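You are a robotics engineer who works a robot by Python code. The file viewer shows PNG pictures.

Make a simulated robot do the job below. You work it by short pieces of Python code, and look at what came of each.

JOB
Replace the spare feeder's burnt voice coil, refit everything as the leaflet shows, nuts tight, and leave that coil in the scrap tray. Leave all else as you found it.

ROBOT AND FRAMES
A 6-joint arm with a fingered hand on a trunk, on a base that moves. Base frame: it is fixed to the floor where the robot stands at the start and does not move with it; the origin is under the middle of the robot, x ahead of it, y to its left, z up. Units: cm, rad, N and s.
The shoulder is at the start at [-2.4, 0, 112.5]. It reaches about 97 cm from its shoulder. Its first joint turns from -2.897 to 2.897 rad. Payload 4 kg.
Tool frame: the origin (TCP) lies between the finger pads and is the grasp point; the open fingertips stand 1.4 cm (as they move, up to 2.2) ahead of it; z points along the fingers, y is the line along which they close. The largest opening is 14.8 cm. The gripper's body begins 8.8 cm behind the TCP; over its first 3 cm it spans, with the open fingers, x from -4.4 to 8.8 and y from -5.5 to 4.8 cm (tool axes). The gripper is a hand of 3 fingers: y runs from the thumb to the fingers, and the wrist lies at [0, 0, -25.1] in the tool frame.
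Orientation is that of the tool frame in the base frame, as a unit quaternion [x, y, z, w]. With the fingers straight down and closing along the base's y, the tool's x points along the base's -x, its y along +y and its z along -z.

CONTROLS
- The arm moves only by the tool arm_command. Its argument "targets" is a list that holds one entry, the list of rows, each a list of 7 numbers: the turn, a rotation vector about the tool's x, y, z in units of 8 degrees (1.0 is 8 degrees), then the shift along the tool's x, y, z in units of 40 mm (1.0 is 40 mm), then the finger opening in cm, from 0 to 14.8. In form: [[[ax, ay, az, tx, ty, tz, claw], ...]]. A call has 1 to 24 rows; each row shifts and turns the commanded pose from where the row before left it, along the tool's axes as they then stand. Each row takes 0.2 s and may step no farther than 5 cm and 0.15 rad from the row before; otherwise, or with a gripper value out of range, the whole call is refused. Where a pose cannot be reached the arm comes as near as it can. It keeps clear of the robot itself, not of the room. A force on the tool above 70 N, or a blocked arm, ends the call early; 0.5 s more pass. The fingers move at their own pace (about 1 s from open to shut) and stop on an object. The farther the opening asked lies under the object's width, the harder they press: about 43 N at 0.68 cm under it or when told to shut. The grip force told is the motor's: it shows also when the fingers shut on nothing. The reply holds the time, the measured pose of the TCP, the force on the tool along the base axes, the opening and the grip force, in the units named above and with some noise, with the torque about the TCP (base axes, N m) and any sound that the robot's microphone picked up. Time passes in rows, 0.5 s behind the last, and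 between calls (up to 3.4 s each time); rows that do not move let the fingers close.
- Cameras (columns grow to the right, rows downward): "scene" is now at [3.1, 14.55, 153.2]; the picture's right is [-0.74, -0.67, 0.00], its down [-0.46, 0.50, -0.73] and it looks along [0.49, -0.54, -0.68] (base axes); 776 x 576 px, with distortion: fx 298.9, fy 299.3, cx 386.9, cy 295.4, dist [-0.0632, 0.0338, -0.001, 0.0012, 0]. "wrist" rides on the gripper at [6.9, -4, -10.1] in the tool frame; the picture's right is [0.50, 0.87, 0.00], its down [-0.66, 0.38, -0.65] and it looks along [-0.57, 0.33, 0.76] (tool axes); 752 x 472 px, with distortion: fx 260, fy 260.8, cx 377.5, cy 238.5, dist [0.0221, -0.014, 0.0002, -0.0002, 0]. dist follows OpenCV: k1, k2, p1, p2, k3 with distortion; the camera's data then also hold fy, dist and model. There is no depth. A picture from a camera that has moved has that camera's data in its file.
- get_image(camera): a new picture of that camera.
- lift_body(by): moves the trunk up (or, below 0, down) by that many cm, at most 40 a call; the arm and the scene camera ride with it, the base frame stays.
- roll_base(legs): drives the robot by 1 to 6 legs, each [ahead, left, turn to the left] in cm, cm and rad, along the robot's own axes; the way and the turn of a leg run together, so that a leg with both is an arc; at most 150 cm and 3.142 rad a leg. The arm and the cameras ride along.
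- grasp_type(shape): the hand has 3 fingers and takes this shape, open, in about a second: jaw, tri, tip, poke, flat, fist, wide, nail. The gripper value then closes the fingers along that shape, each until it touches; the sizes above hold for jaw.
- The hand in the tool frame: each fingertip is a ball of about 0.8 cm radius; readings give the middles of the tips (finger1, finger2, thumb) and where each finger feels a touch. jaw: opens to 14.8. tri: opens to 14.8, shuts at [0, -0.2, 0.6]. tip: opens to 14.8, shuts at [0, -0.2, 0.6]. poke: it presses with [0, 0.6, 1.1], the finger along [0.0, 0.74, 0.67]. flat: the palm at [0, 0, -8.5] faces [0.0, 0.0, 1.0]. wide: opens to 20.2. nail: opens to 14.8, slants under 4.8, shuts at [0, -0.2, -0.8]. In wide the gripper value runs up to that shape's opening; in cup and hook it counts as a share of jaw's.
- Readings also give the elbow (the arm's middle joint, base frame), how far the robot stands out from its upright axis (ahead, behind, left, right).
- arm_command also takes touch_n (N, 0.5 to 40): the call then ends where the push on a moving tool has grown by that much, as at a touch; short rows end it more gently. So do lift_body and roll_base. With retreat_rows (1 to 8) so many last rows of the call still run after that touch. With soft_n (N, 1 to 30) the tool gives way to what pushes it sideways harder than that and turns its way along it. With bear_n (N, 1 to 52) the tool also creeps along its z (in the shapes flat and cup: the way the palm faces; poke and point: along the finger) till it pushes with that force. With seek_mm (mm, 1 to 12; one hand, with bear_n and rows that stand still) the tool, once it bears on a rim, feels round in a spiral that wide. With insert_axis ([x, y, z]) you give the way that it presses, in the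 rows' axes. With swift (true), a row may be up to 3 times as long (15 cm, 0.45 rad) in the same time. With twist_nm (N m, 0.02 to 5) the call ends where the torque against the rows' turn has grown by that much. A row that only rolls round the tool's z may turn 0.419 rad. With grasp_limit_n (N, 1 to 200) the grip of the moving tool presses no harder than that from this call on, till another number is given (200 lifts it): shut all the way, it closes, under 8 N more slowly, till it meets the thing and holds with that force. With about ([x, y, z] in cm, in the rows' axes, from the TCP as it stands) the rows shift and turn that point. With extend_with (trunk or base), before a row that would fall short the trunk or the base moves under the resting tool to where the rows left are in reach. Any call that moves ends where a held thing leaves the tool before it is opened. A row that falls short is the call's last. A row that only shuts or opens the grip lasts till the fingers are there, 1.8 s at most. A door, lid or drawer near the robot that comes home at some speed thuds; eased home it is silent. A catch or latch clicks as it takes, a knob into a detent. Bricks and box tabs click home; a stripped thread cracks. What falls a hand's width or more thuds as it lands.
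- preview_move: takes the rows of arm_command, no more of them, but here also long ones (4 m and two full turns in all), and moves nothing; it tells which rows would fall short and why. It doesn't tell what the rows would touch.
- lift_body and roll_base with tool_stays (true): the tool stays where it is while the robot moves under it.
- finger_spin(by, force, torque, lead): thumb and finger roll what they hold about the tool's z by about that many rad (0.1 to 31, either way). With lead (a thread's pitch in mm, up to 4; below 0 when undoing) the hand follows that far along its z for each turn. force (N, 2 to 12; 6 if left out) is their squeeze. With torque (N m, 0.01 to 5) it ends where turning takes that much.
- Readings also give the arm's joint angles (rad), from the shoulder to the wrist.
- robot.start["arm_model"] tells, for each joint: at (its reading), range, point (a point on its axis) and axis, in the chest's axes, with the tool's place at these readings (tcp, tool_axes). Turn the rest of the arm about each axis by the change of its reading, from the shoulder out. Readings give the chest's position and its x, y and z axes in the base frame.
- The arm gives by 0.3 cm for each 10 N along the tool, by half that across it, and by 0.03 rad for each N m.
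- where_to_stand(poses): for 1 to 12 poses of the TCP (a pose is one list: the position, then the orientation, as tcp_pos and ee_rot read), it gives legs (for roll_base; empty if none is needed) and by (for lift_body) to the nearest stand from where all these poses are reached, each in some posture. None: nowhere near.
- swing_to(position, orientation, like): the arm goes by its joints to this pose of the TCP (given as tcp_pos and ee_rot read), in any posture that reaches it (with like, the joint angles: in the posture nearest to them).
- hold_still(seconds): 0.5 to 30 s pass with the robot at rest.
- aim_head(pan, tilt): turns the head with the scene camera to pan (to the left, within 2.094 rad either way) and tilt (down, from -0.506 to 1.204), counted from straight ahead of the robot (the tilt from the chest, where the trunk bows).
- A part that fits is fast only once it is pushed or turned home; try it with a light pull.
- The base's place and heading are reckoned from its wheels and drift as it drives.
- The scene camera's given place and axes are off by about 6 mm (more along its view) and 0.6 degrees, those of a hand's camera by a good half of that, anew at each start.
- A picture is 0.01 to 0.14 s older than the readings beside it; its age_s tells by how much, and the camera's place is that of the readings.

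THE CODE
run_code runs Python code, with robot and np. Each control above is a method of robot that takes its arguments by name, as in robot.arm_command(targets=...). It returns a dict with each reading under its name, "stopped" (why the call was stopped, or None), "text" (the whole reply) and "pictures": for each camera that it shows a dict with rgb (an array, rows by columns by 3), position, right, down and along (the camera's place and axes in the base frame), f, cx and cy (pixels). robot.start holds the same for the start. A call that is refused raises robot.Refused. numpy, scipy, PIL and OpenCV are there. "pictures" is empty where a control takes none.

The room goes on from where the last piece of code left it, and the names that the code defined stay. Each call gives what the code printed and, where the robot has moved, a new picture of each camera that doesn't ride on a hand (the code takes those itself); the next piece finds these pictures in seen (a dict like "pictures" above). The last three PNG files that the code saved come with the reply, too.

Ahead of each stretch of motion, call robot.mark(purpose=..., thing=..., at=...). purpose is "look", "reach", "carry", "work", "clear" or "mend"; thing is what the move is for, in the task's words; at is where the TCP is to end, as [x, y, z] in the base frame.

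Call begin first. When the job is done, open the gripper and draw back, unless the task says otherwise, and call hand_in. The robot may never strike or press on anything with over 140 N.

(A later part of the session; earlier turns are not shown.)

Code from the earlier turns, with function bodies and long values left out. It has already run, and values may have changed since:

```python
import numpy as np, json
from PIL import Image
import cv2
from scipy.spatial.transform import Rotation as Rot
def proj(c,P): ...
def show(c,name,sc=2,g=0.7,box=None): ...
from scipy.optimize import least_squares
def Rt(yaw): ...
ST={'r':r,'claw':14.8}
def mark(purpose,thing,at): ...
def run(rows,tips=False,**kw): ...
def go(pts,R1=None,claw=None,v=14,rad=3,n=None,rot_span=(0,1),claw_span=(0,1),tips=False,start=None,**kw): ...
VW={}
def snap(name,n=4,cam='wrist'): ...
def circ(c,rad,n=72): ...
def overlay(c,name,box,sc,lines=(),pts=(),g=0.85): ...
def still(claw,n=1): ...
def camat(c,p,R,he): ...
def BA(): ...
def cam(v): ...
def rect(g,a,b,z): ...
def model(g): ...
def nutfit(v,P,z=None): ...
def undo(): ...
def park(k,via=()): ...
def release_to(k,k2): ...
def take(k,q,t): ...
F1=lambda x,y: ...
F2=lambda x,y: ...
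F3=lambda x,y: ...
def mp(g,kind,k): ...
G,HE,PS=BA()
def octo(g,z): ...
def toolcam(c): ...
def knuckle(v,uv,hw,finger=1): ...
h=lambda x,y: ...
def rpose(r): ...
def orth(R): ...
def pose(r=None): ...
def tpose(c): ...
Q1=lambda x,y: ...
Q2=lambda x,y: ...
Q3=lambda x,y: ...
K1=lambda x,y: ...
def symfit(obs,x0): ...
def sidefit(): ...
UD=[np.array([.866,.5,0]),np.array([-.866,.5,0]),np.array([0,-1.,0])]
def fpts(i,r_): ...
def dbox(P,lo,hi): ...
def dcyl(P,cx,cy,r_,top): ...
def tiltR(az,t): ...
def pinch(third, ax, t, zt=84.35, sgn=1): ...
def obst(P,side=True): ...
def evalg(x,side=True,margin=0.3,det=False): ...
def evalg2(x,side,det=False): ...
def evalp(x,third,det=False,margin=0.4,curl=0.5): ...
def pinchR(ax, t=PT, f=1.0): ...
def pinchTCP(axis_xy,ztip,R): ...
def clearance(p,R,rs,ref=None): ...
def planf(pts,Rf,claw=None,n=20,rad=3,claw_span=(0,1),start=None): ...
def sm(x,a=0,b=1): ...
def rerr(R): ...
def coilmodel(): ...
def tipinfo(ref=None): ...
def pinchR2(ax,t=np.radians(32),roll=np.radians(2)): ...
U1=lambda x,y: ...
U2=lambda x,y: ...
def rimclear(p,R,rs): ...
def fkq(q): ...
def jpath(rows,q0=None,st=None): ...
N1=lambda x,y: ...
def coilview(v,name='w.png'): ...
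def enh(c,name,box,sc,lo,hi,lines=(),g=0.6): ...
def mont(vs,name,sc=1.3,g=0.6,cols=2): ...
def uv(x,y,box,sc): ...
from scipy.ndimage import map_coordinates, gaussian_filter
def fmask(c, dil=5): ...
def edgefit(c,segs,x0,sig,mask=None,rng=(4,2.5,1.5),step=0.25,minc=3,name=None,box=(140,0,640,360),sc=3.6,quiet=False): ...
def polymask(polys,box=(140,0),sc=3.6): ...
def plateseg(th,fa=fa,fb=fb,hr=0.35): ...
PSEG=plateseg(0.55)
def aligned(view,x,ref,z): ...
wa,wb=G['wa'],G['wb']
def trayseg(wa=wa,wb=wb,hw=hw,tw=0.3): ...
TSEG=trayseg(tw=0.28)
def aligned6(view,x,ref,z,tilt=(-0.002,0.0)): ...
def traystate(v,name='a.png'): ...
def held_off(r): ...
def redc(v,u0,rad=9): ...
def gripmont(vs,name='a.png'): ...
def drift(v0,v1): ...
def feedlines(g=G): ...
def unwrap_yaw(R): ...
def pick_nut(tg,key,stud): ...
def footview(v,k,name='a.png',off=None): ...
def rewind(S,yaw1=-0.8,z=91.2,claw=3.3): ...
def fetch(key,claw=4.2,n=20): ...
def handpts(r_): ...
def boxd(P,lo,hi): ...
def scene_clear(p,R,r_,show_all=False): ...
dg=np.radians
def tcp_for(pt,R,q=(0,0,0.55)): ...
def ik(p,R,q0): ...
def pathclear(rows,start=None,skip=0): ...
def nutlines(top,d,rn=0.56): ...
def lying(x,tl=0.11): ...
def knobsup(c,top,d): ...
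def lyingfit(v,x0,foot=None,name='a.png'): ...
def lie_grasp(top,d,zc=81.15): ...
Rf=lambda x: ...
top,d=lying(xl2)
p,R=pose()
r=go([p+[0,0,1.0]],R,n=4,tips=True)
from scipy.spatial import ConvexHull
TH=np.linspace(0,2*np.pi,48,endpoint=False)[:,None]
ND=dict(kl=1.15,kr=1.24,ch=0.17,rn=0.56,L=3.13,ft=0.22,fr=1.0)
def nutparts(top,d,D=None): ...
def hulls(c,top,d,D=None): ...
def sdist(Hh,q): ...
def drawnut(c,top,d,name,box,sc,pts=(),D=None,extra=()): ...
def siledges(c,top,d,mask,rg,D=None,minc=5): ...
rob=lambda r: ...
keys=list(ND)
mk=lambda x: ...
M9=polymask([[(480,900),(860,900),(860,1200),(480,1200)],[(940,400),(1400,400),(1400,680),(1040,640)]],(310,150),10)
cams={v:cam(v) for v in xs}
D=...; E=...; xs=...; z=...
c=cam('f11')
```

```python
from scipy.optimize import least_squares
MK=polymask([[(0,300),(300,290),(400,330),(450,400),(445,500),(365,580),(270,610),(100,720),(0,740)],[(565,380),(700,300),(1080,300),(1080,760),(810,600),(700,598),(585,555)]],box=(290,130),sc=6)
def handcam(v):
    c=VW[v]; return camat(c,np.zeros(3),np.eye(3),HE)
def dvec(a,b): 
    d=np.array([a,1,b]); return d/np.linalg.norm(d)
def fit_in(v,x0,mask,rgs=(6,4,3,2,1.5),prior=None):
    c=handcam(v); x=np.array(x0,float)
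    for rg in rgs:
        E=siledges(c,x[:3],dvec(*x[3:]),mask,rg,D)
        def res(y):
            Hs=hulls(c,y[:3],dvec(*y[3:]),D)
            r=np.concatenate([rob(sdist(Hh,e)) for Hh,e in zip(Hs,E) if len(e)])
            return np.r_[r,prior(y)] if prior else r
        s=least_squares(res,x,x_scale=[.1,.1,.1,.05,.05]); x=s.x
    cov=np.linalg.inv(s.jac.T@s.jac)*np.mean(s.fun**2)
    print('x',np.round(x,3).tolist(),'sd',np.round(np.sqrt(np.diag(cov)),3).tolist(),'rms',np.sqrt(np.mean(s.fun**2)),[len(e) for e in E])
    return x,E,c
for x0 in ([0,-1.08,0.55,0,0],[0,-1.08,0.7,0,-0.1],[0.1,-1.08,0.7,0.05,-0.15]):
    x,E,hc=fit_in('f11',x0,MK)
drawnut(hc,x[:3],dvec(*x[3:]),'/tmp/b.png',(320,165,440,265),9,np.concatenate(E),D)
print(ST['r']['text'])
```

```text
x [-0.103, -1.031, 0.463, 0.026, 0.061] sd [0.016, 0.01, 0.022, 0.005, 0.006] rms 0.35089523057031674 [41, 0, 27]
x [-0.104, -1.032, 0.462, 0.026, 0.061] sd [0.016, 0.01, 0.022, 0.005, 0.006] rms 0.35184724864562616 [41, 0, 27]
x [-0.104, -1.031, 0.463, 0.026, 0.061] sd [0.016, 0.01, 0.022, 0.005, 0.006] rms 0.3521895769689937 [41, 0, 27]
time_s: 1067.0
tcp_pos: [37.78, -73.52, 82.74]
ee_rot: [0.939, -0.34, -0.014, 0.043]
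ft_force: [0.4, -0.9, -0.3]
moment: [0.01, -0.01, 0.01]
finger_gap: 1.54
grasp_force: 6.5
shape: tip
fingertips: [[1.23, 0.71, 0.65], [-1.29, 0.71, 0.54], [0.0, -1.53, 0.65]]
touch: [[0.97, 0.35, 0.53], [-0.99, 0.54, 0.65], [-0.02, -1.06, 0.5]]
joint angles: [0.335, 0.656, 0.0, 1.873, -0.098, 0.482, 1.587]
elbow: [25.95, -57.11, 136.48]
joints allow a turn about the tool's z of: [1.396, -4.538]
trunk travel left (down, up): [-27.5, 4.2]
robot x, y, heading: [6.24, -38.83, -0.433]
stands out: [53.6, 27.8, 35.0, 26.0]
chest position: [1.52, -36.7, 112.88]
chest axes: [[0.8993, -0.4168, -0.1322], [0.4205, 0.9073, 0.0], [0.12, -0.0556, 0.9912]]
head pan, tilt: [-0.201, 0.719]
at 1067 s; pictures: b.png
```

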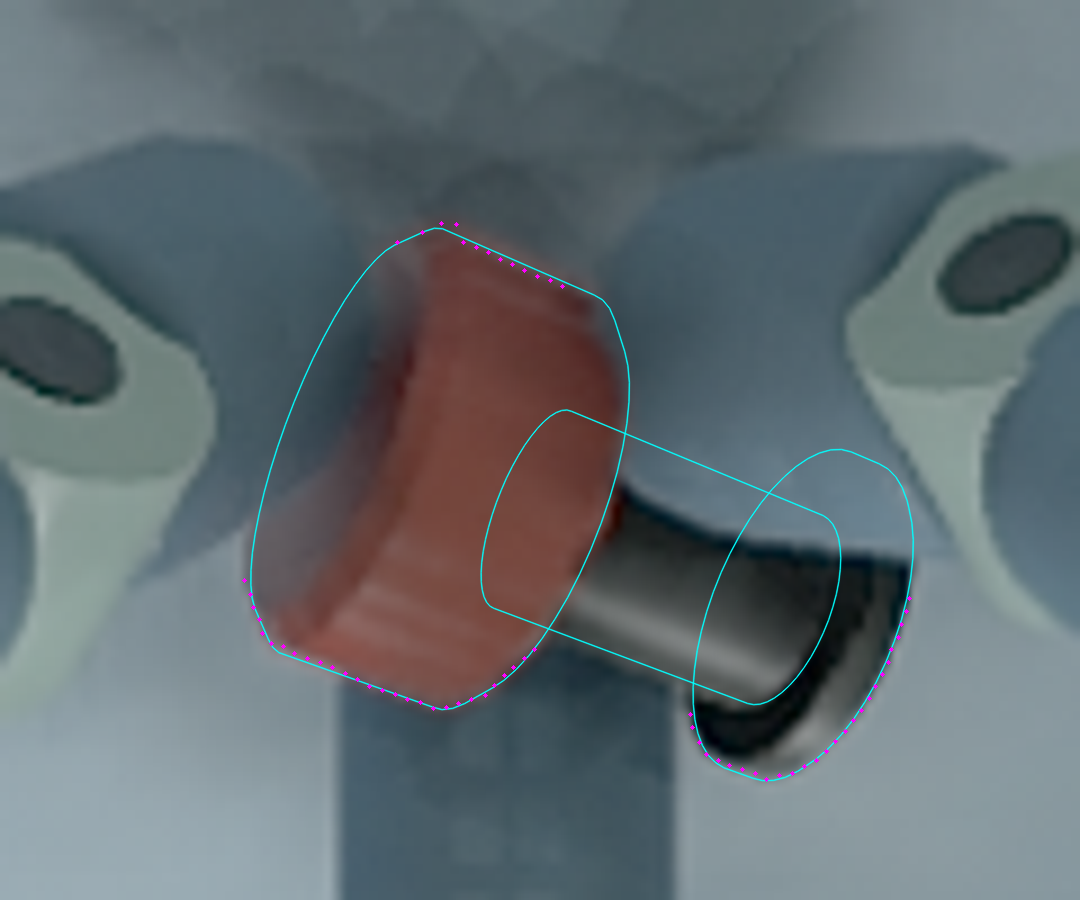

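```python
XN=x.copy(); dn=dvec(*XN[3:]); topn=XN[:3]+np.array([0.03,0,0.03]); footn=topn+D['L']*dn
az=np.radians(265)
def upright(az,dn):
    R_=tiltR(az,np.radians(86))@Rt(az-np.radians(450)); a=R_@dn; ax=np.cross(a,[0,0,-1]); return Rot.from_rotvec(ax/np.linalg.norm(ax)*np.arcsin(np.linalg.norm(ax))).as_matrix()@R_
Rs=upright(az,dn); S=np.array(mp(G,'s','FR'))[:2]; print(S, Rs, Rs@dn)
for fz in (90.2,88.5,88.2):
    pf=tcp_for([S[0],S[1],fz],Rs,footn); print(fz,pf,scene_clear(pf,Rs,1.45,True), 'open',scene_clear(pf,Rs,2.2,True))
print(UD)
for r_ in (1.45,1.8,2.2): print(r_, fpts(0,r_)[[0,3,6,9,12]])
```

```text
[ 60.85 -39.87] [[ 1.   -0.03  0.09]
 [-0.09 -0.06  0.99]
 [-0.03 -1.   -0.06]] [ 0.  0. -1.]
90.2 [ 60.85 -40.43  92.38] {'table': 7.73, 'plates': 1.94, 'wall': 1.67, 'leaflet': 16.67, 'room': 11.84, 'scrap': 6.17, 'BR': 3.66, 'FL': 10.33, 'BL': 12.38} open {'table': 7.73, 'plates': 1.74, 'wall': 1.44, 'leaflet': 16.67, 'room': 11.84, 'scrap': 6.17, 'BR': 3.36, 'FL': 10.36, 'BL': 12.14}
88.5 [ 60.85 -40.43  90.68] {'table': 6.03, 'plates': 0.28, 'wall': 0.59, 'leaflet': 15.89, 'room': 11.84, 'scrap': 4.8, 'BR': 3.66, 'FL': 10.3, 'BL': 12.37} open {'table': 6.03, 'plates': 0.11, 'wall': 0.63, 'leaflet': 15.89, 'room': 11.84, 'scrap': 4.8, 'BR': 3.36, 'FL': 10.35, 'BL': 12.14}
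88.2 [ 60.85 -40.43  90.38] {'table': 5.73, 'plates': -0.01, 'wall': 0.54, 'leaflet': 15.75, 'room': 11.84, 'scrap': 4.58, 'BR': 3.66, 'FL': 10.27, 'BL': 12.37} open {'table': 5.73, 'plates': -0.15, 'wall': 0.63, 'leaflet': 15.75, 'room': 11.84, 'scrap': 4.58, 'BR': 3.36, 'FL': 10.31, 'BL': 12.14}
[array([0.87, 0.5 , 0.  ]), array([-0.87,  0.5 ,  0.  ]), array([ 0., -1.,  0.])]
1.45 [[ 1.26  0.72  0.6 ]
 [ 2.12  1.23 -0.07]
 [ 2.99  1.73 -0.74]
 [ 3.59  2.07 -2.37]
 [ 4.18  2.42 -4.  ]]
1.8 [[ 1.56  0.9   0.6 ]
 [ 2.3   1.33 -0.07]
 [ 3.04  1.75 -0.75]
 [ 3.63  2.09 -2.38]
 [ 4.22  2.43 -4.01]]
2.2 [[ 1.91  1.1   0.6 ]
 [ 2.63  1.52 -0.1 ]
 [ 3.36  1.94 -0.8 ]
 [ 3.9   2.25 -2.45]
 [ 4.44  2.56 -4.09]]
at 1067 s; pictures: none, as the robot has not moved
```

```python
pA=tcp_for([S[0],S[1],90.1],Rs,footn)
p0,Ra=pose(); rv=Rot.from_matrix(Ra.T@Rs).as_rotvec(); print(np.linalg.norm(rv))
Rf=lambda u:Ra@Rot.from_rotvec(rv*sm(np.clip((u-0.08)/0.80,0,1))).as_matrix()
rows=planf([[64.4,-50.6,90],[61.6,-45.5,93.6],[pA[0],pA[1]-0.3,93.3],pA],Rf,0,n=24,rad=4)
A=np.array(rows); print(np.round(np.linalg.norm(A[:,:3],axis=1)*np.radians(8),3), np.round(np.linalg.norm(A[:,3:6],axis=1)*4,2))
print(pathclear(rows,skip=2))
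# nut foot path
p,R=p0.copy(),Ra.copy()
for r_ in rows:
    p=p+R@np.array(r_[3:6])*4; R=R@Rot.from_rotvec(np.array(r_[:3])*np.radians(8)).as_matrix()
    P=np.concatenate(nutparts(p+R@topn,R@dn,D)); print(np.round(p,1),'nut low',round(P[:,2].min(),2),'tmax',round(P[:,1].max(),2))
print(np.round(jpath(rows)[::3],2))
print(robot.preview_move(targets=[rows])['text'])
```

```text
1.6056778987864082
[0.   0.   0.01 0.04 0.06 0.08 0.1  0.11 0.11 0.11 0.11 0.11 0.11 0.11
 0.11 0.11 0.11 0.08 0.06 0.04 0.01 0.   0.   0.  ] [0.09 0.27 0.44 0.62 0.8  0.98 1.06 1.06 1.06 1.06 1.06 1.06 1.06 1.06
 1.06 1.06 1.06 1.06 0.98 0.8  0.61 0.44 0.27 0.09]
{'table': (1.77, 2), 'plates': (2.09, 23), 'wall': (1.95, 23), 'BR': (3.8, 23)}
[ 64.8 -51.   82.8] nut low 80.98 tmax -49.79
[ 64.8 -51.   83.1] nut low 81.24 tmax -49.77
[ 64.8 -51.   83.5] nut low 81.7 tmax -49.74
[ 64.8 -50.9  84.1] nut low 82.33 tmax -49.69
[ 64.7 -50.9  84.9] nut low 83.12 tmax -49.6
[ 64.7 -50.8  85.9] nut low 84.01 tmax -49.47
[ 64.6 -50.8  86.9] nut low 84.88 tmax -49.3
[ 64.5 -50.6  88. ] nut low 85.75 tmax -49.02
[ 64.3 -50.3  89. ] nut low 86.61 tmax -48.6
[ 64.  -49.8  89.9] nut low 87.42 tmax -48.06
[ 63.7 -49.2  90.7] nut low 88.15 tmax -47.4
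[ 63.3 -48.5  91.4] nut low 88.79 tmax -46.63
[ 62.8 -47.8  92. ] nut low 89.35 tmax -45.81
[ 62.4 -47.   92.6] nut low 89.91 tmax -44.98
[ 62.  -46.1  93. ] nut low 90.4 tmax -44.09
[ 61.7 -45.1  93.3] nut low 90.77 tmax -43.15
[ 61.4 -44.1  93.4] nut low 91.02 tmax -42.17
[ 61.2 -43.1  93.4] nut low 91.11 tmax -41.17
[ 61.1 -42.1  93.4] nut low 91.13 tmax -40.26
[ 60.9 -41.3  93.3] nut low 91.1 tmax -39.5
[ 60.9 -40.8  93. ] nut low 90.8 tmax -38.99
[ 60.9 -40.5  92.6] nut low 90.43 tmax -38.75
[ 60.9 -40.5  92.4] nut low 90.19 tmax -38.66
[ 60.9 -40.4  92.3] nut low 90.1 tmax -38.64
[[ 0.33  0.65  0.    1.87 -0.1   0.48  1.59]
 [ 0.36  0.63  0.    1.87  0.01  0.52  1.46]
 [ 0.48  0.61  0.    1.82  0.4   0.71  1.01]
 [ 0.61  0.66  0.    1.74  0.65  1.03  0.71]
 [ 0.69  0.75  0.    1.69  0.8   1.32  0.54]
 [ 0.72  0.88  0.    1.65  0.91  1.59  0.41]
 [ 0.69  0.99  0.    1.64  1.    1.75  0.32]
 [ 0.67  1.02  0.    1.66  1.02  1.77  0.28]]
every row is in reach
fingertips at the last pose, as now bent (base frame): [[39.9, -62.3, 91.6], [37.7, -61.2, 91.7], [39.0, -61.7, 93.9]]
at 1067 s; pictures: scene
```

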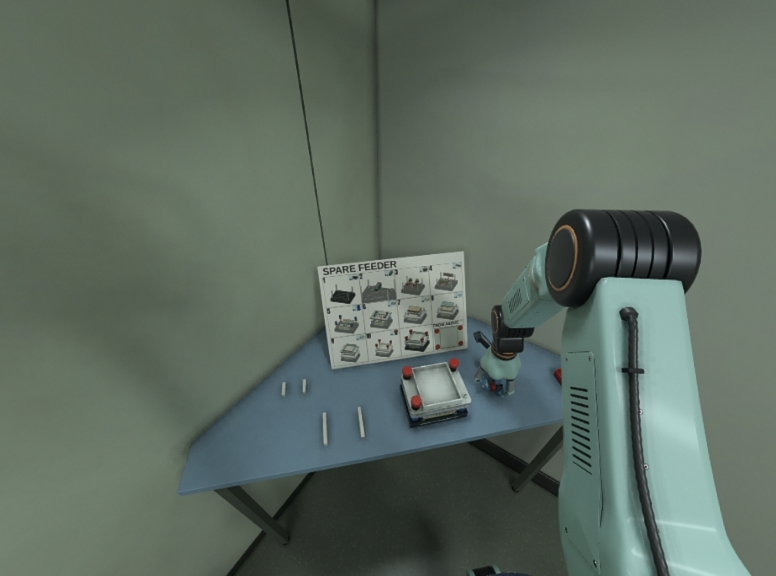

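```python
mark('mend','fallen red thumb nut',pA)
r=run(rows,tips=True)
snap('g1',6)
c=cam('g1'); p,R=tpose(VW['g1'])
overlay(c,'/tmp/a.png',(0,0,752,472),1.6,feedlines(),g=0.6)
x,E,hc=fit_in('g1',XN,MK,rgs=(3,2,1.5))
drawnut(hc,x[:3],dvec(*x[3:]),'/tmp/b.png',(320,165,480,305),7,np.concatenate(E),D)
print('foot',p+R@footn)
```

```text
t=1072.3 p [ 60.99 -40.44  92.35] yaw 3.050 tilt [0.09, 0.994] F [ 0.45  0.21 -1.3 ] M [ 0.05 -0.01 -0.04] gap 1.53 gf 6.2 | stop: None
     fingertips: [[1.15, 0.63, 0.56], [-1.2, 0.69, 0.58], [0.0, -1.73, 0.63]]
     touch: [[0.86, 0.33, 0.44], [-0.8, 0.33, 0.64], [0.01, -1.08, 0.54]]
     joints allow a turn about the tool's z of: [2.618, -3.142]
x [-0.052, -1.1, 0.449, 0.021, 0.074] sd [0.018, 0.011, 0.024, 0.006, 0.007] rms 0.3897586606503862 [43, 8, 26]
foot [ 60.98 -39.9   90.17]
at 1072 s; pictures: scene, a.png, b.png
```

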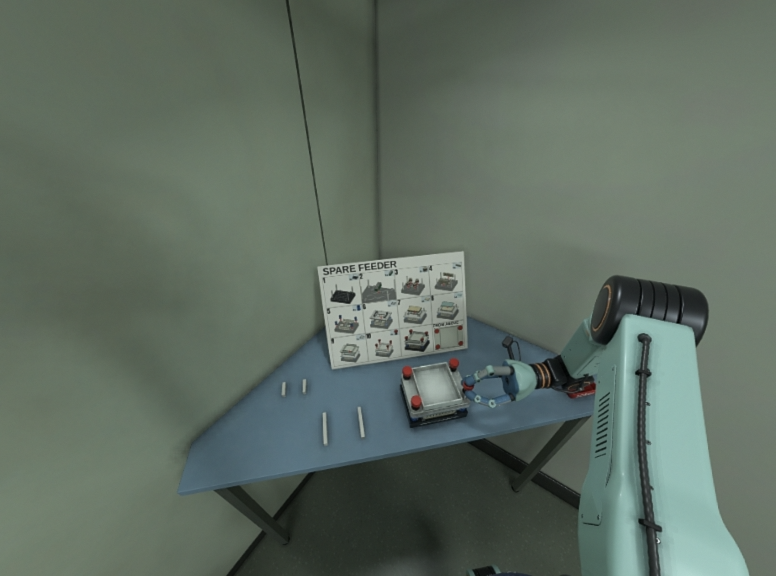

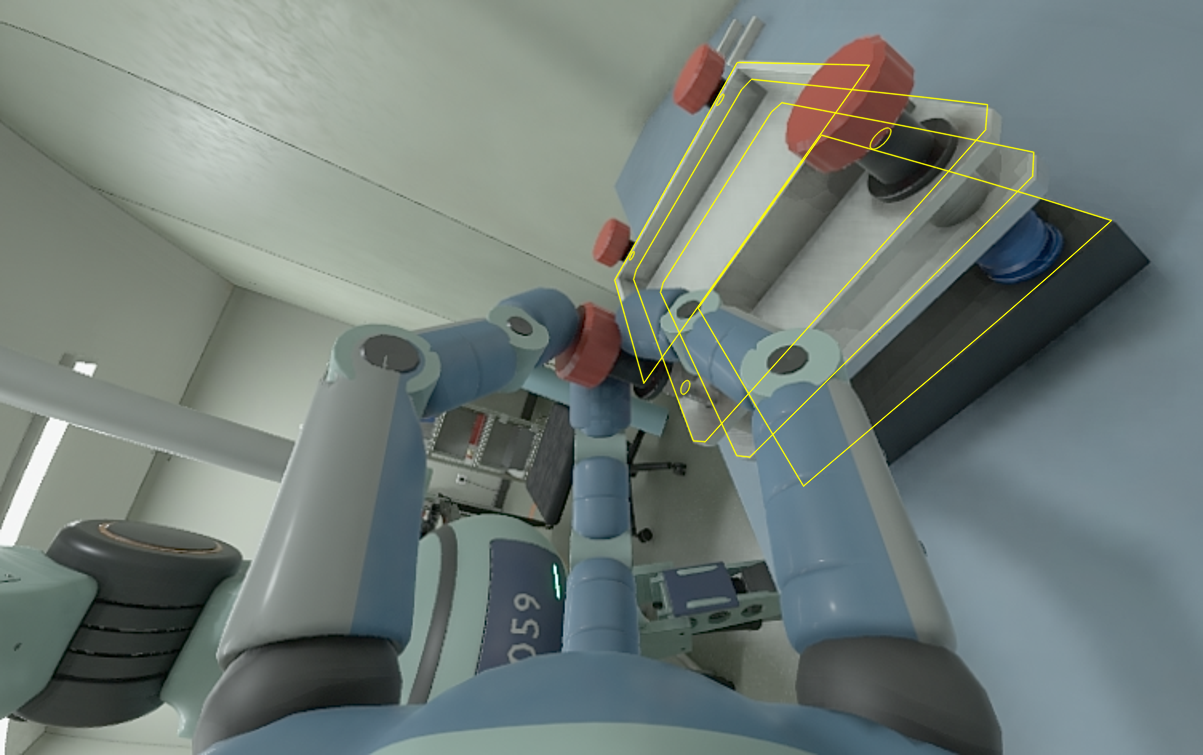

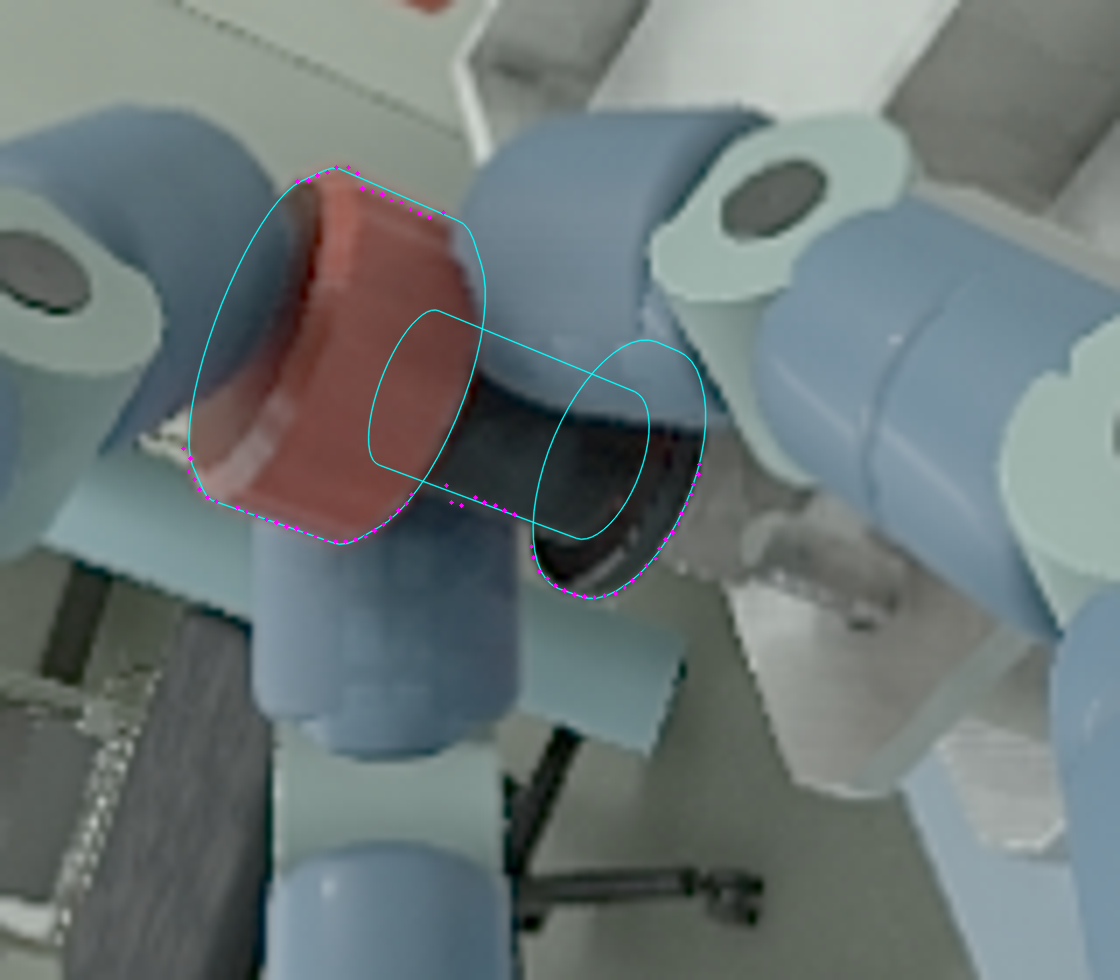

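```python
print(len(TSEG),TSEG[:3]); print(len(PSEG),PSEG[:3]); print(G)
show(c,'/tmp/a.png',sc=3.4,g=0.8,box=(360,0,730,310))
```

```text
10 [[(np.float64(-4.987847693334891), np.float64(-7.5028082003418755), 0), (np.float64(4.987847693334891), np.float64(-7.5028082003418755), 0)], [(np.float64(5.673410721500043), np.float64(-6.817245172176723), 0), (np.float64(5.673410721500043), -5.6, 0)], [(np.float64(4.987847693334891), np.float64(7.5028082003418755), 0), (np.float64(-4.987847693334891), np.float64(7.5028082003418755), 0)]]
6 [[(np.float64(-4.987847693334891), np.float64(-7.5028082003418755), 0), (np.float64(4.987847693334891), np.float64(-7.5028082003418755), 0)], [(np.float64(5.673410721500043), np.float64(-6.817245172176723), 0), (np.float64(5.673410721500043), np.float64(6.817245172176723), 0)], [(np.float64(4.987847693334891), np.float64(7.5028082003418755), 0), (np.float64(-4.987847693334891), np.float64(7.5028082003418755), 0)]]
{'cx': np.float64(65.03439739632027), 'cy': np.float64(-33.65700327811621), 'yaw': np.float64(0.004111210565971003), 'sa': np.float64(4.206316960917229), 'sb': np.float64(6.200082121868076), 'zn': np.float64(90.9130293586473), 'rn': np.float64(1.242117906722191), 'hn': np.float64(0.988674386444388), 'wa': np.float64(5.4780193230289544), 'wb': np.float64(4.7728438465386285), 'zw': np.float64(89.56564630111406), 'ba': np.float64(5.680776715514973), 'bb': np.float64(7.494147301220818), 'zt': np.float64(80.2129924108977), 'zb': np.float64(82.56243299556971), 'zs': np.float64(88.93171256769206), 'bias': np.float64(-0.756408641493622), 'fa': np.float64(5.673410721500043), 'fb': np.float64(7.5028082003418755), 'ch': np.float64(0.48556302816515184), 'zf': np.float64(87.7772925602952), 'zg': np.float64(87.43438262716883), 'zp': np.float64(85.83729554480112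), 'zq': np.float64(85.28393869933937)}
at 1072 s; pictures: a.png
```

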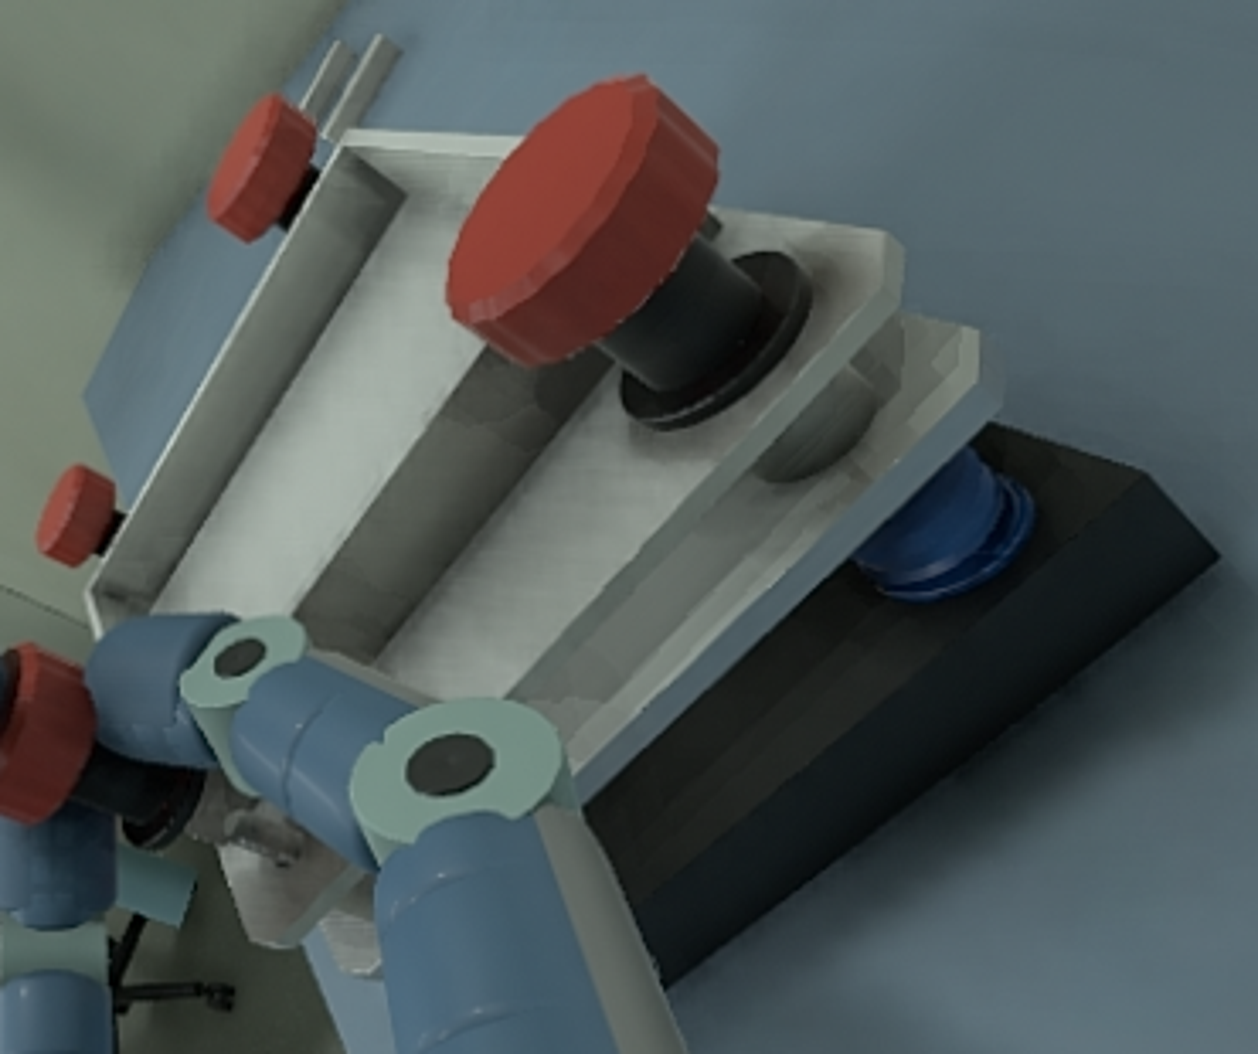

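```python
fa,fb,chf=G['fa'],G['fb'],0.686
zf,zg,zw_,zb_=87.8,87.45,G['zw'],G['zb']
def edge3(z): return [[(-fa+chf,-fb,z),(fa-chf,-fb,z)],[(fa-chf,-fb,z),(fa,-fb+chf,z)]]
SEG=edge3(zf)+edge3(zg)+[[(fa,-fb+chf,zf),(fa,-5.6,zf)],[(-fa,-fb+chf,zf),(-fa,-5.7,zf)],[(-fa+chf,-fb,zf),(-fa,-fb+chf,zf)],
     [(-wa+2.8,-wb,zw_),(wa-3.3,-wb,zw_)],[(-wa+3,-wb,zf),(wa-3.2,-wb,zf)],[(-wa,wb,zw_),(wa,wb,zw_)],[(wa,wb,zw_),(wa,-1.0,zw_)],
     [(-1,-G['bb'],zb_),(G['ba'],-G['bb'],zb_)],[(G['ba'],-G['bb'],zb_),(G['ba'],-5.2,zb_)]]
SEG=[[(a,b,z-88) for a,b,z in L] for L in SEG]
MK2=polymask([[(80,610),(310,605),(320,640),(430,695),(570,690),(590,800),(700,1054),(370,1054),(365,880),(230,800),(190,860),(0,860),(0,630)],[(440,290),(520,120),(650,60),(730,150),(730,240),(820,280),(760,400),(640,440),(600,370),(520,375)]],box=(360,0),sc=3.4)
x0=[G['cx'],G['cy'],88,0,0,G['yaw']]
for sg in ([.5,.5,.5,.003,.003,.003],[.5,.5,.5,.01,.01,.01]):
    xf=edgefit(c,SEG,x0,sg,MK2,name='/tmp/a.png',box=(360,0,730,310),sc=3.4)
    Wf=lambda P:(Rot.from_rotvec([xf[3],xf[4],0]).as_matrix()@Rot.from_euler('z',xf[5]).as_matrix()@np.array(P).T).T+xf[:3]
    print('stud top as seen',Wf([-G['sa'],-G['sb'],G['zs']-88]))
st=Wf([-G['sa'],-G['sb'],G['zs']-88])
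overlay(c,'/tmp/b.png',(390,210,470,290),13,[circ(st,0.25),circ(st-[0,0,1.13],0.25),circ(st-[0,0,1.13],0.33)],g=0.8)
show(c,'/tmp/c.png',sc=13,g=0.8,box=(390,210,470,290))
```

```text
x [65.069, -33.747, 87.988] [0.0064, 0.0011, 0.0007] n 183 med per edge [(0, 26, -0.05), (1, 2, 0.38), (2, 25, -0.75), (3, 1, 1.1), (4, 4, 1.23), (5, 4, 1.06), (7, 12, 0.17), (8, 14, -0.03), (9, 39, 0.09), (10, 23, -0.03), (11, 24, 0.36), (12, 9, -0.26)]
stud top as seen [ 60.87 -39.96  88.88]
x [65.058, -33.728, 87.982] [0.0082, -0.0013, -0.0044] n 185 med per edge [(0, 26, 0.06), (1, 3, -0.01), (2, 26, -0.71), (3, 3, 0.84), (4, 5, 0.04), (5, 4, 0.87), (6, 1, 0.37), (7, 12, 0.27), (8, 14, 0.0), (9, 34, 0.02), (10, 23, 0.01), (11, 25, 0.21), (12, 9, -1.04)]
stud top as seen [ 60.82 -39.92  88.86]
at 1072 s; pictures: a.png, b.png, c.png
```

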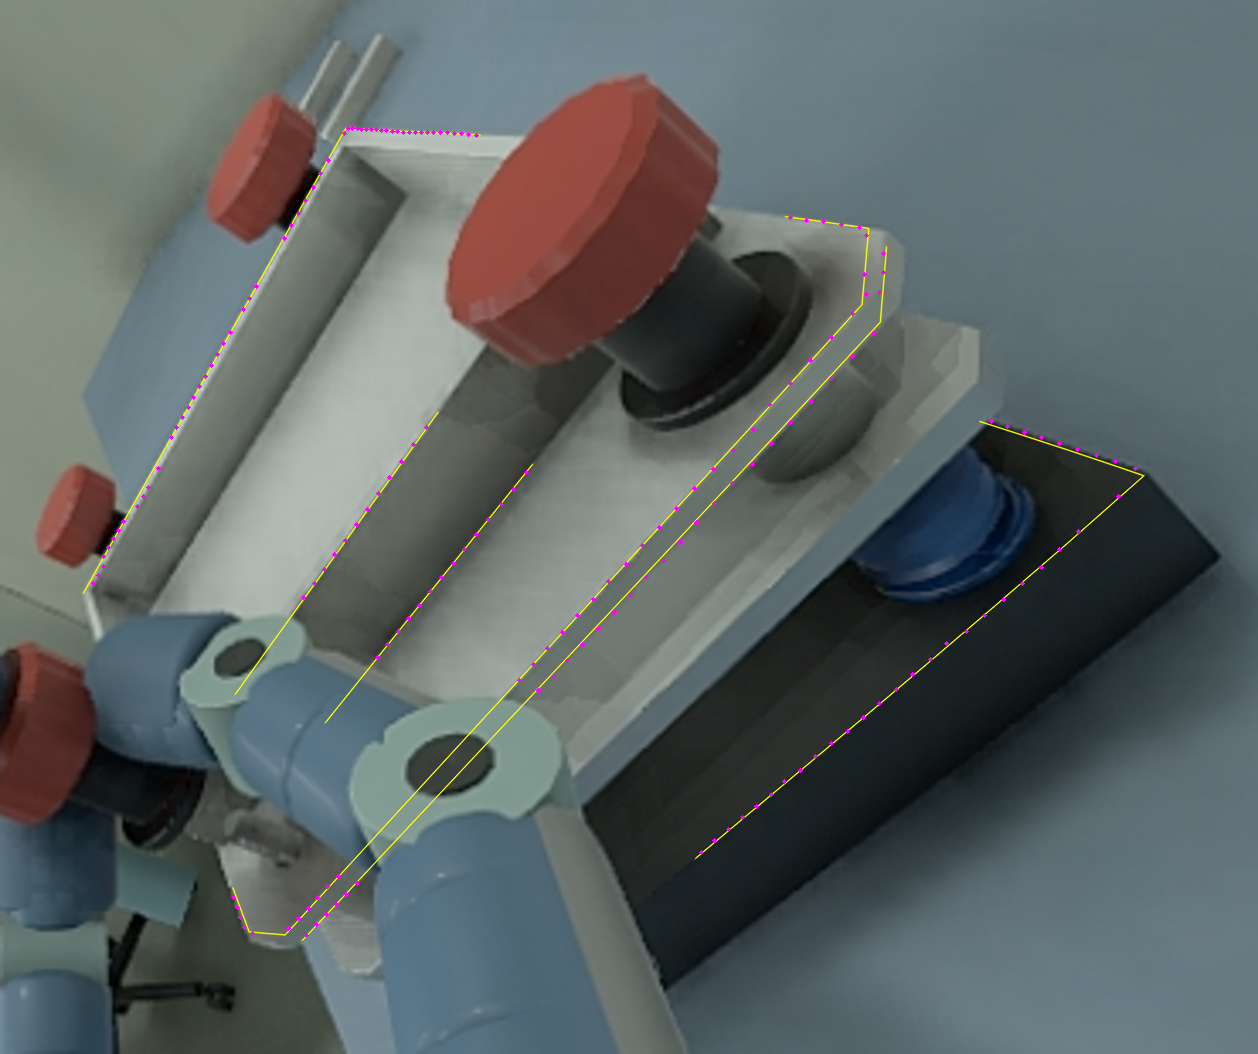

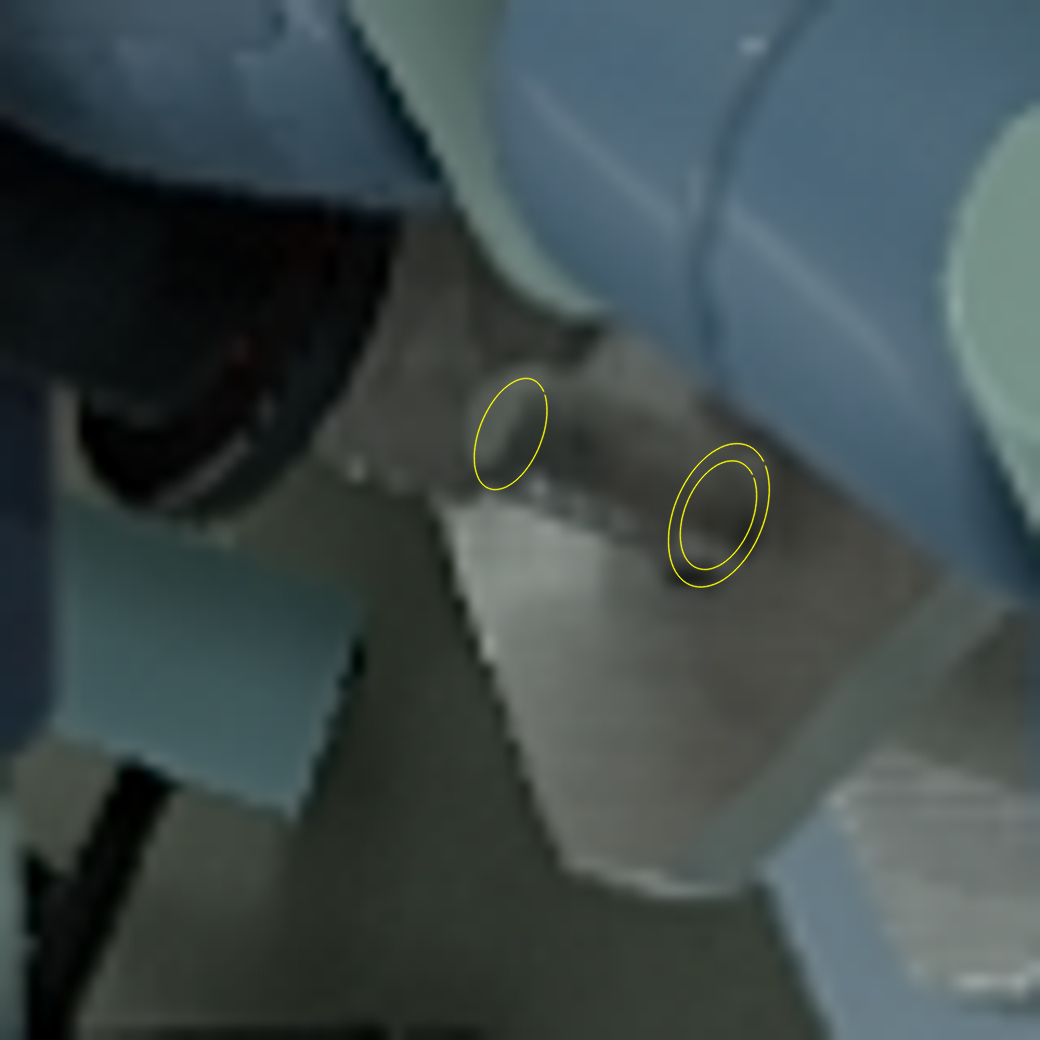

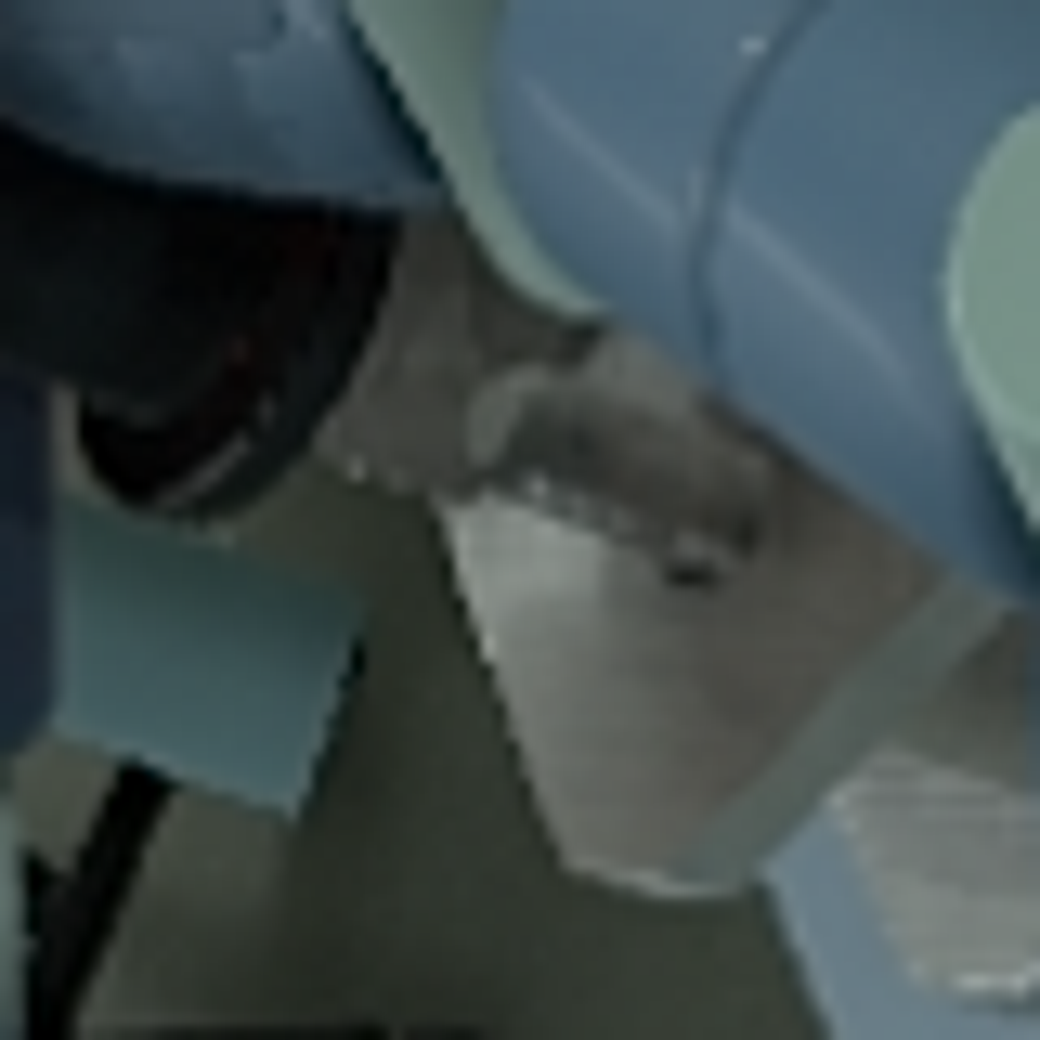

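```python
XN=x.copy(); dn=dvec(*XN[3:]); topn=XN[:3].copy(); footn=topn+D['L']*dn
ST1=np.array([60.84,-39.93,88.87])
p,R=tpose(VW['g1']); f=p+R@footn; print(f,R@dn)
Rs=upright(az,dn); pB=tcp_for([ST1[0],ST1[1],89.25],Rs,footn); print(pB,scene_clear(pB,Rs,1.45))
mark('mend','fallen red thumb nut',pB-[0,0,0.7])
r=go([[pB[0],pB[1],pB[2]+0.4],pB],Rs,n=5,rad=0.3,tips=True,touch_n=2)
def look_stud(v):
    global xf,XN,dn,topn,footn
    snap(v,6); c=cam(v); p,R=tpose(VW[v])
    XN,E,hc=fit_in(v,XN,MK,rgs=(2,1.5)); dn=dvec(*XN[3:]); topn=XN[:3].copy(); footn=topn+D['L']*dn
    mk=MK2.copy()
    for Hh in hulls(c,[*mp(G,'s','BR')[:2],90.93],[0,0,-1],D): cv2.fillPoly(mk,[np.round(Hh).astype(np.int32)],1)
    mk=cv2.dilate(mk,np.ones((3,3),np.uint8))
    xf=edgefit(c,SEG,xf,[.5,.5,.5,.005,.005,.005],mk,name='/tmp/a.png',box=(360,0,730,310),sc=3.0,quiet=True)
    st=(Rot.from_rotvec([xf[3],xf[4],0]).as_matrix()@Rot.from_euler('z',xf[5]).as_matrix()@np.array([-G['sa'],-G['sb'],G['zs']-88]))+xf[:3]
    f=p+R@footn; print('stud',st,'foot',f,'off',f-st,'axis',R@dn)
    drawnut(c,p+R@topn,R@dn,'/tmp/b.png',(335,175,465,295),8,(),D,[circ(st,0.25),circ(st-[0,0,1.13],0.25)])
    return st,f
st,f=look_stud('g2')
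```

```text
[ 60.98 -39.9   90.24] [-0.    0.01 -1.  ]
[ 60.82 -40.46  91.36] {'plates': 0.98, 'wall': 0.93, 'room': 11.86}
t=1073.5 p [ 60.82 -40.49  91.4 ] yaw 3.051 tilt [0.089, 0.994] F [ 0.31 -0.19 -0.7 ] M [-0.   -0.01  0.  ] gap 1.64 gf 5.6 | stop: None
     fingertips: [[1.22, 0.69, 0.53], [-1.18, 0.69, 0.53], [0.0, -1.73, 0.63]]
     touch: [[0.95, 0.34, 0.49], [-0.84, 0.28, 0.44], [0.07, -1.08, 0.61]]
     joints allow a turn about the tool's z of: [2.618, -3.142]
x [-0.024, -1.097, 0.415, 0.011, 0.048] sd [0.017, 0.011, 0.023, 0.005, 0.007] rms 0.416612262811827 [41, 9, 24]
stud [ 60.85 -39.87  88.88] foot [ 60.84 -40.07  89.29] off [-0.01 -0.2   0.41] axis [-0.01 -0.02 -1.  ]
at 1073 s; pictures: scene, a.png, b.png
```

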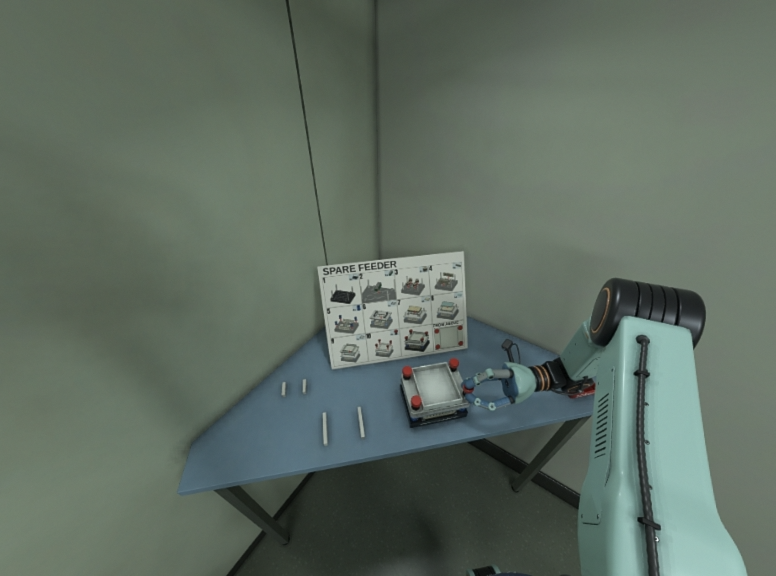

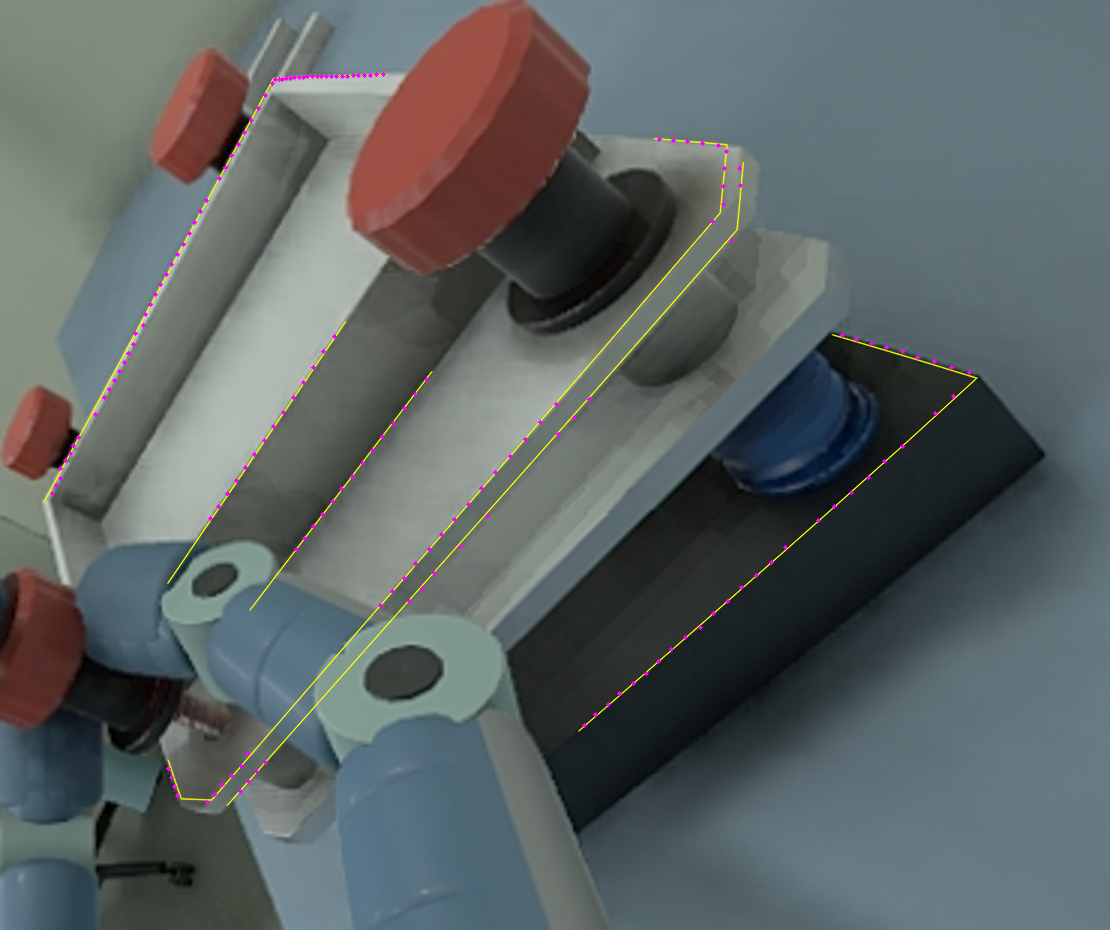

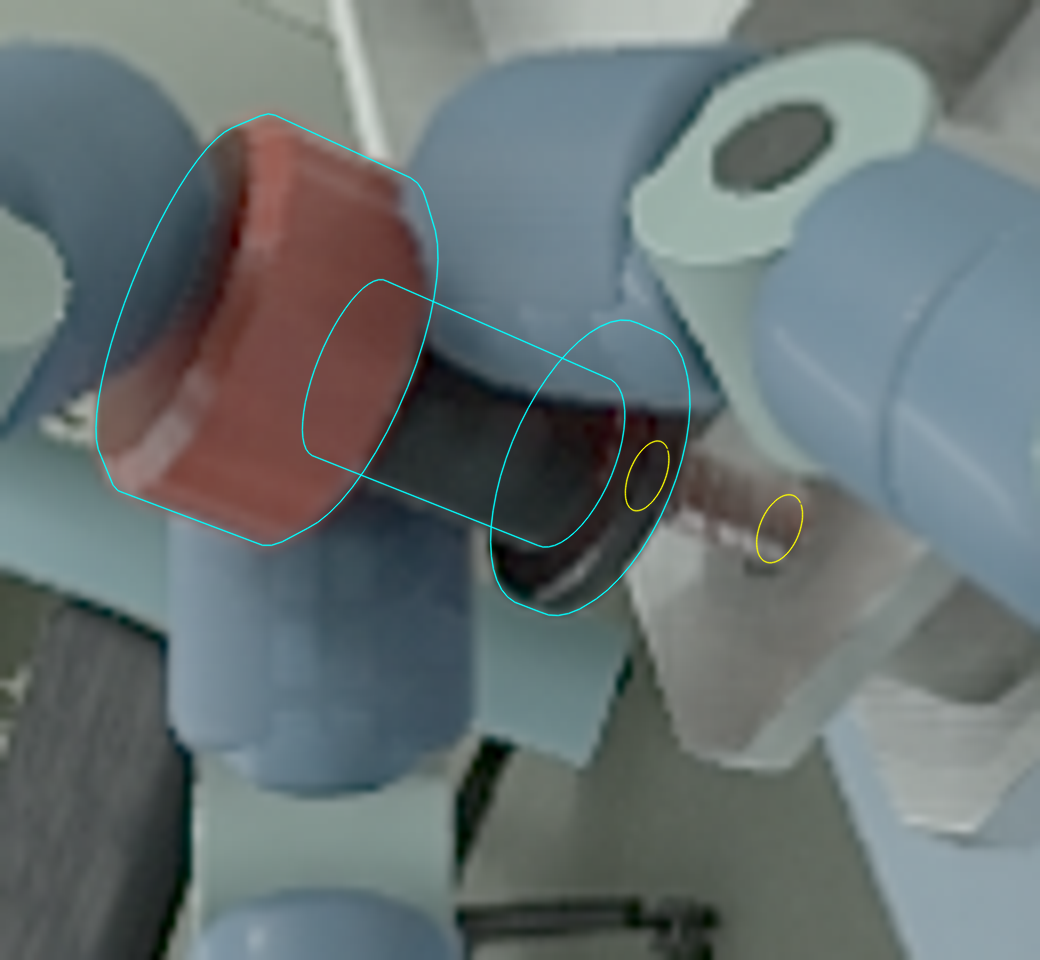

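```python
ims=[]
for v in ('f11','g1','g2'):
    a=VW[v]['rgb'][180:265,340:445]; im=(np.clip(a/255.,0,1)**0.6*255).astype(np.uint8)
    I=np.array(Image.fromarray(im).resize((105*6,85*6),Image.BICUBIC))
    for Hh in hulls(handcam(v),[-0.052,-1.1,0.449],dvec(0.021,0.074),D): cv2.polylines(I,[np.round(((Hh+0.5-[340,180])*6-0.5)*8).astype(np.int32)],True,(0,255,255),1,cv2.LINE_AA,3)
    ims.append(np.concatenate([np.array(Image.fromarray(im).resize((105*6,85*6),Image.BICUBIC)),I],0))
Image.fromarray(np.concatenate(ims[1:],1)).save('/tmp/a.png')
drift('g1','g2')
# fit with the fingertips as a prior (neck lies between the two fingertips)
def prior(y):
    d=dvec(*y[3:]); q=y[:3]+d*(0.69-y[1])/d[1]; return np.array([(q[0]-0.0)/0.04])*0.4
for v in('g1','g2'):
    x,E,hc=fit_in(v,[-0.052,-1.1,0.449,0.021,0.074],MK,rgs=(2,1.5,1.5),prior=prior); print(x[:3]+D['L']*dvec(*x[3:]))
drawnut(hc,x[:3],dvec(*x[3:]),'/tmp/b.png',(335,175,465,295),8,np.concatenate(E),D)
```

```text
drift px {'knob': (0.26, 0.19), 'thumbDIP': (0.04, 0.07), 'f1DIP': (1.05, -0.1), 'thumbPIP': (0.03, -0.01), 'f1PIP': (2.53, -0.8)}
x [-0.048, -1.102, 0.445, 0.021, 0.075] sd [0.017, 0.01, 0.023, 0.006, 0.007] rms 0.38575993191331176 [43, 8, 26]
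[0.02 2.07 0.68]
x [-0.025, -1.096, 0.416, 0.011, 0.048] sd [0.015, 0.01, 0.021, 0.005, 0.006] rms 0.3988921630844011 [41, 9, 25]
[0.01 2.08 0.57]
at 1073 s; pictures: a.png, b.png
```

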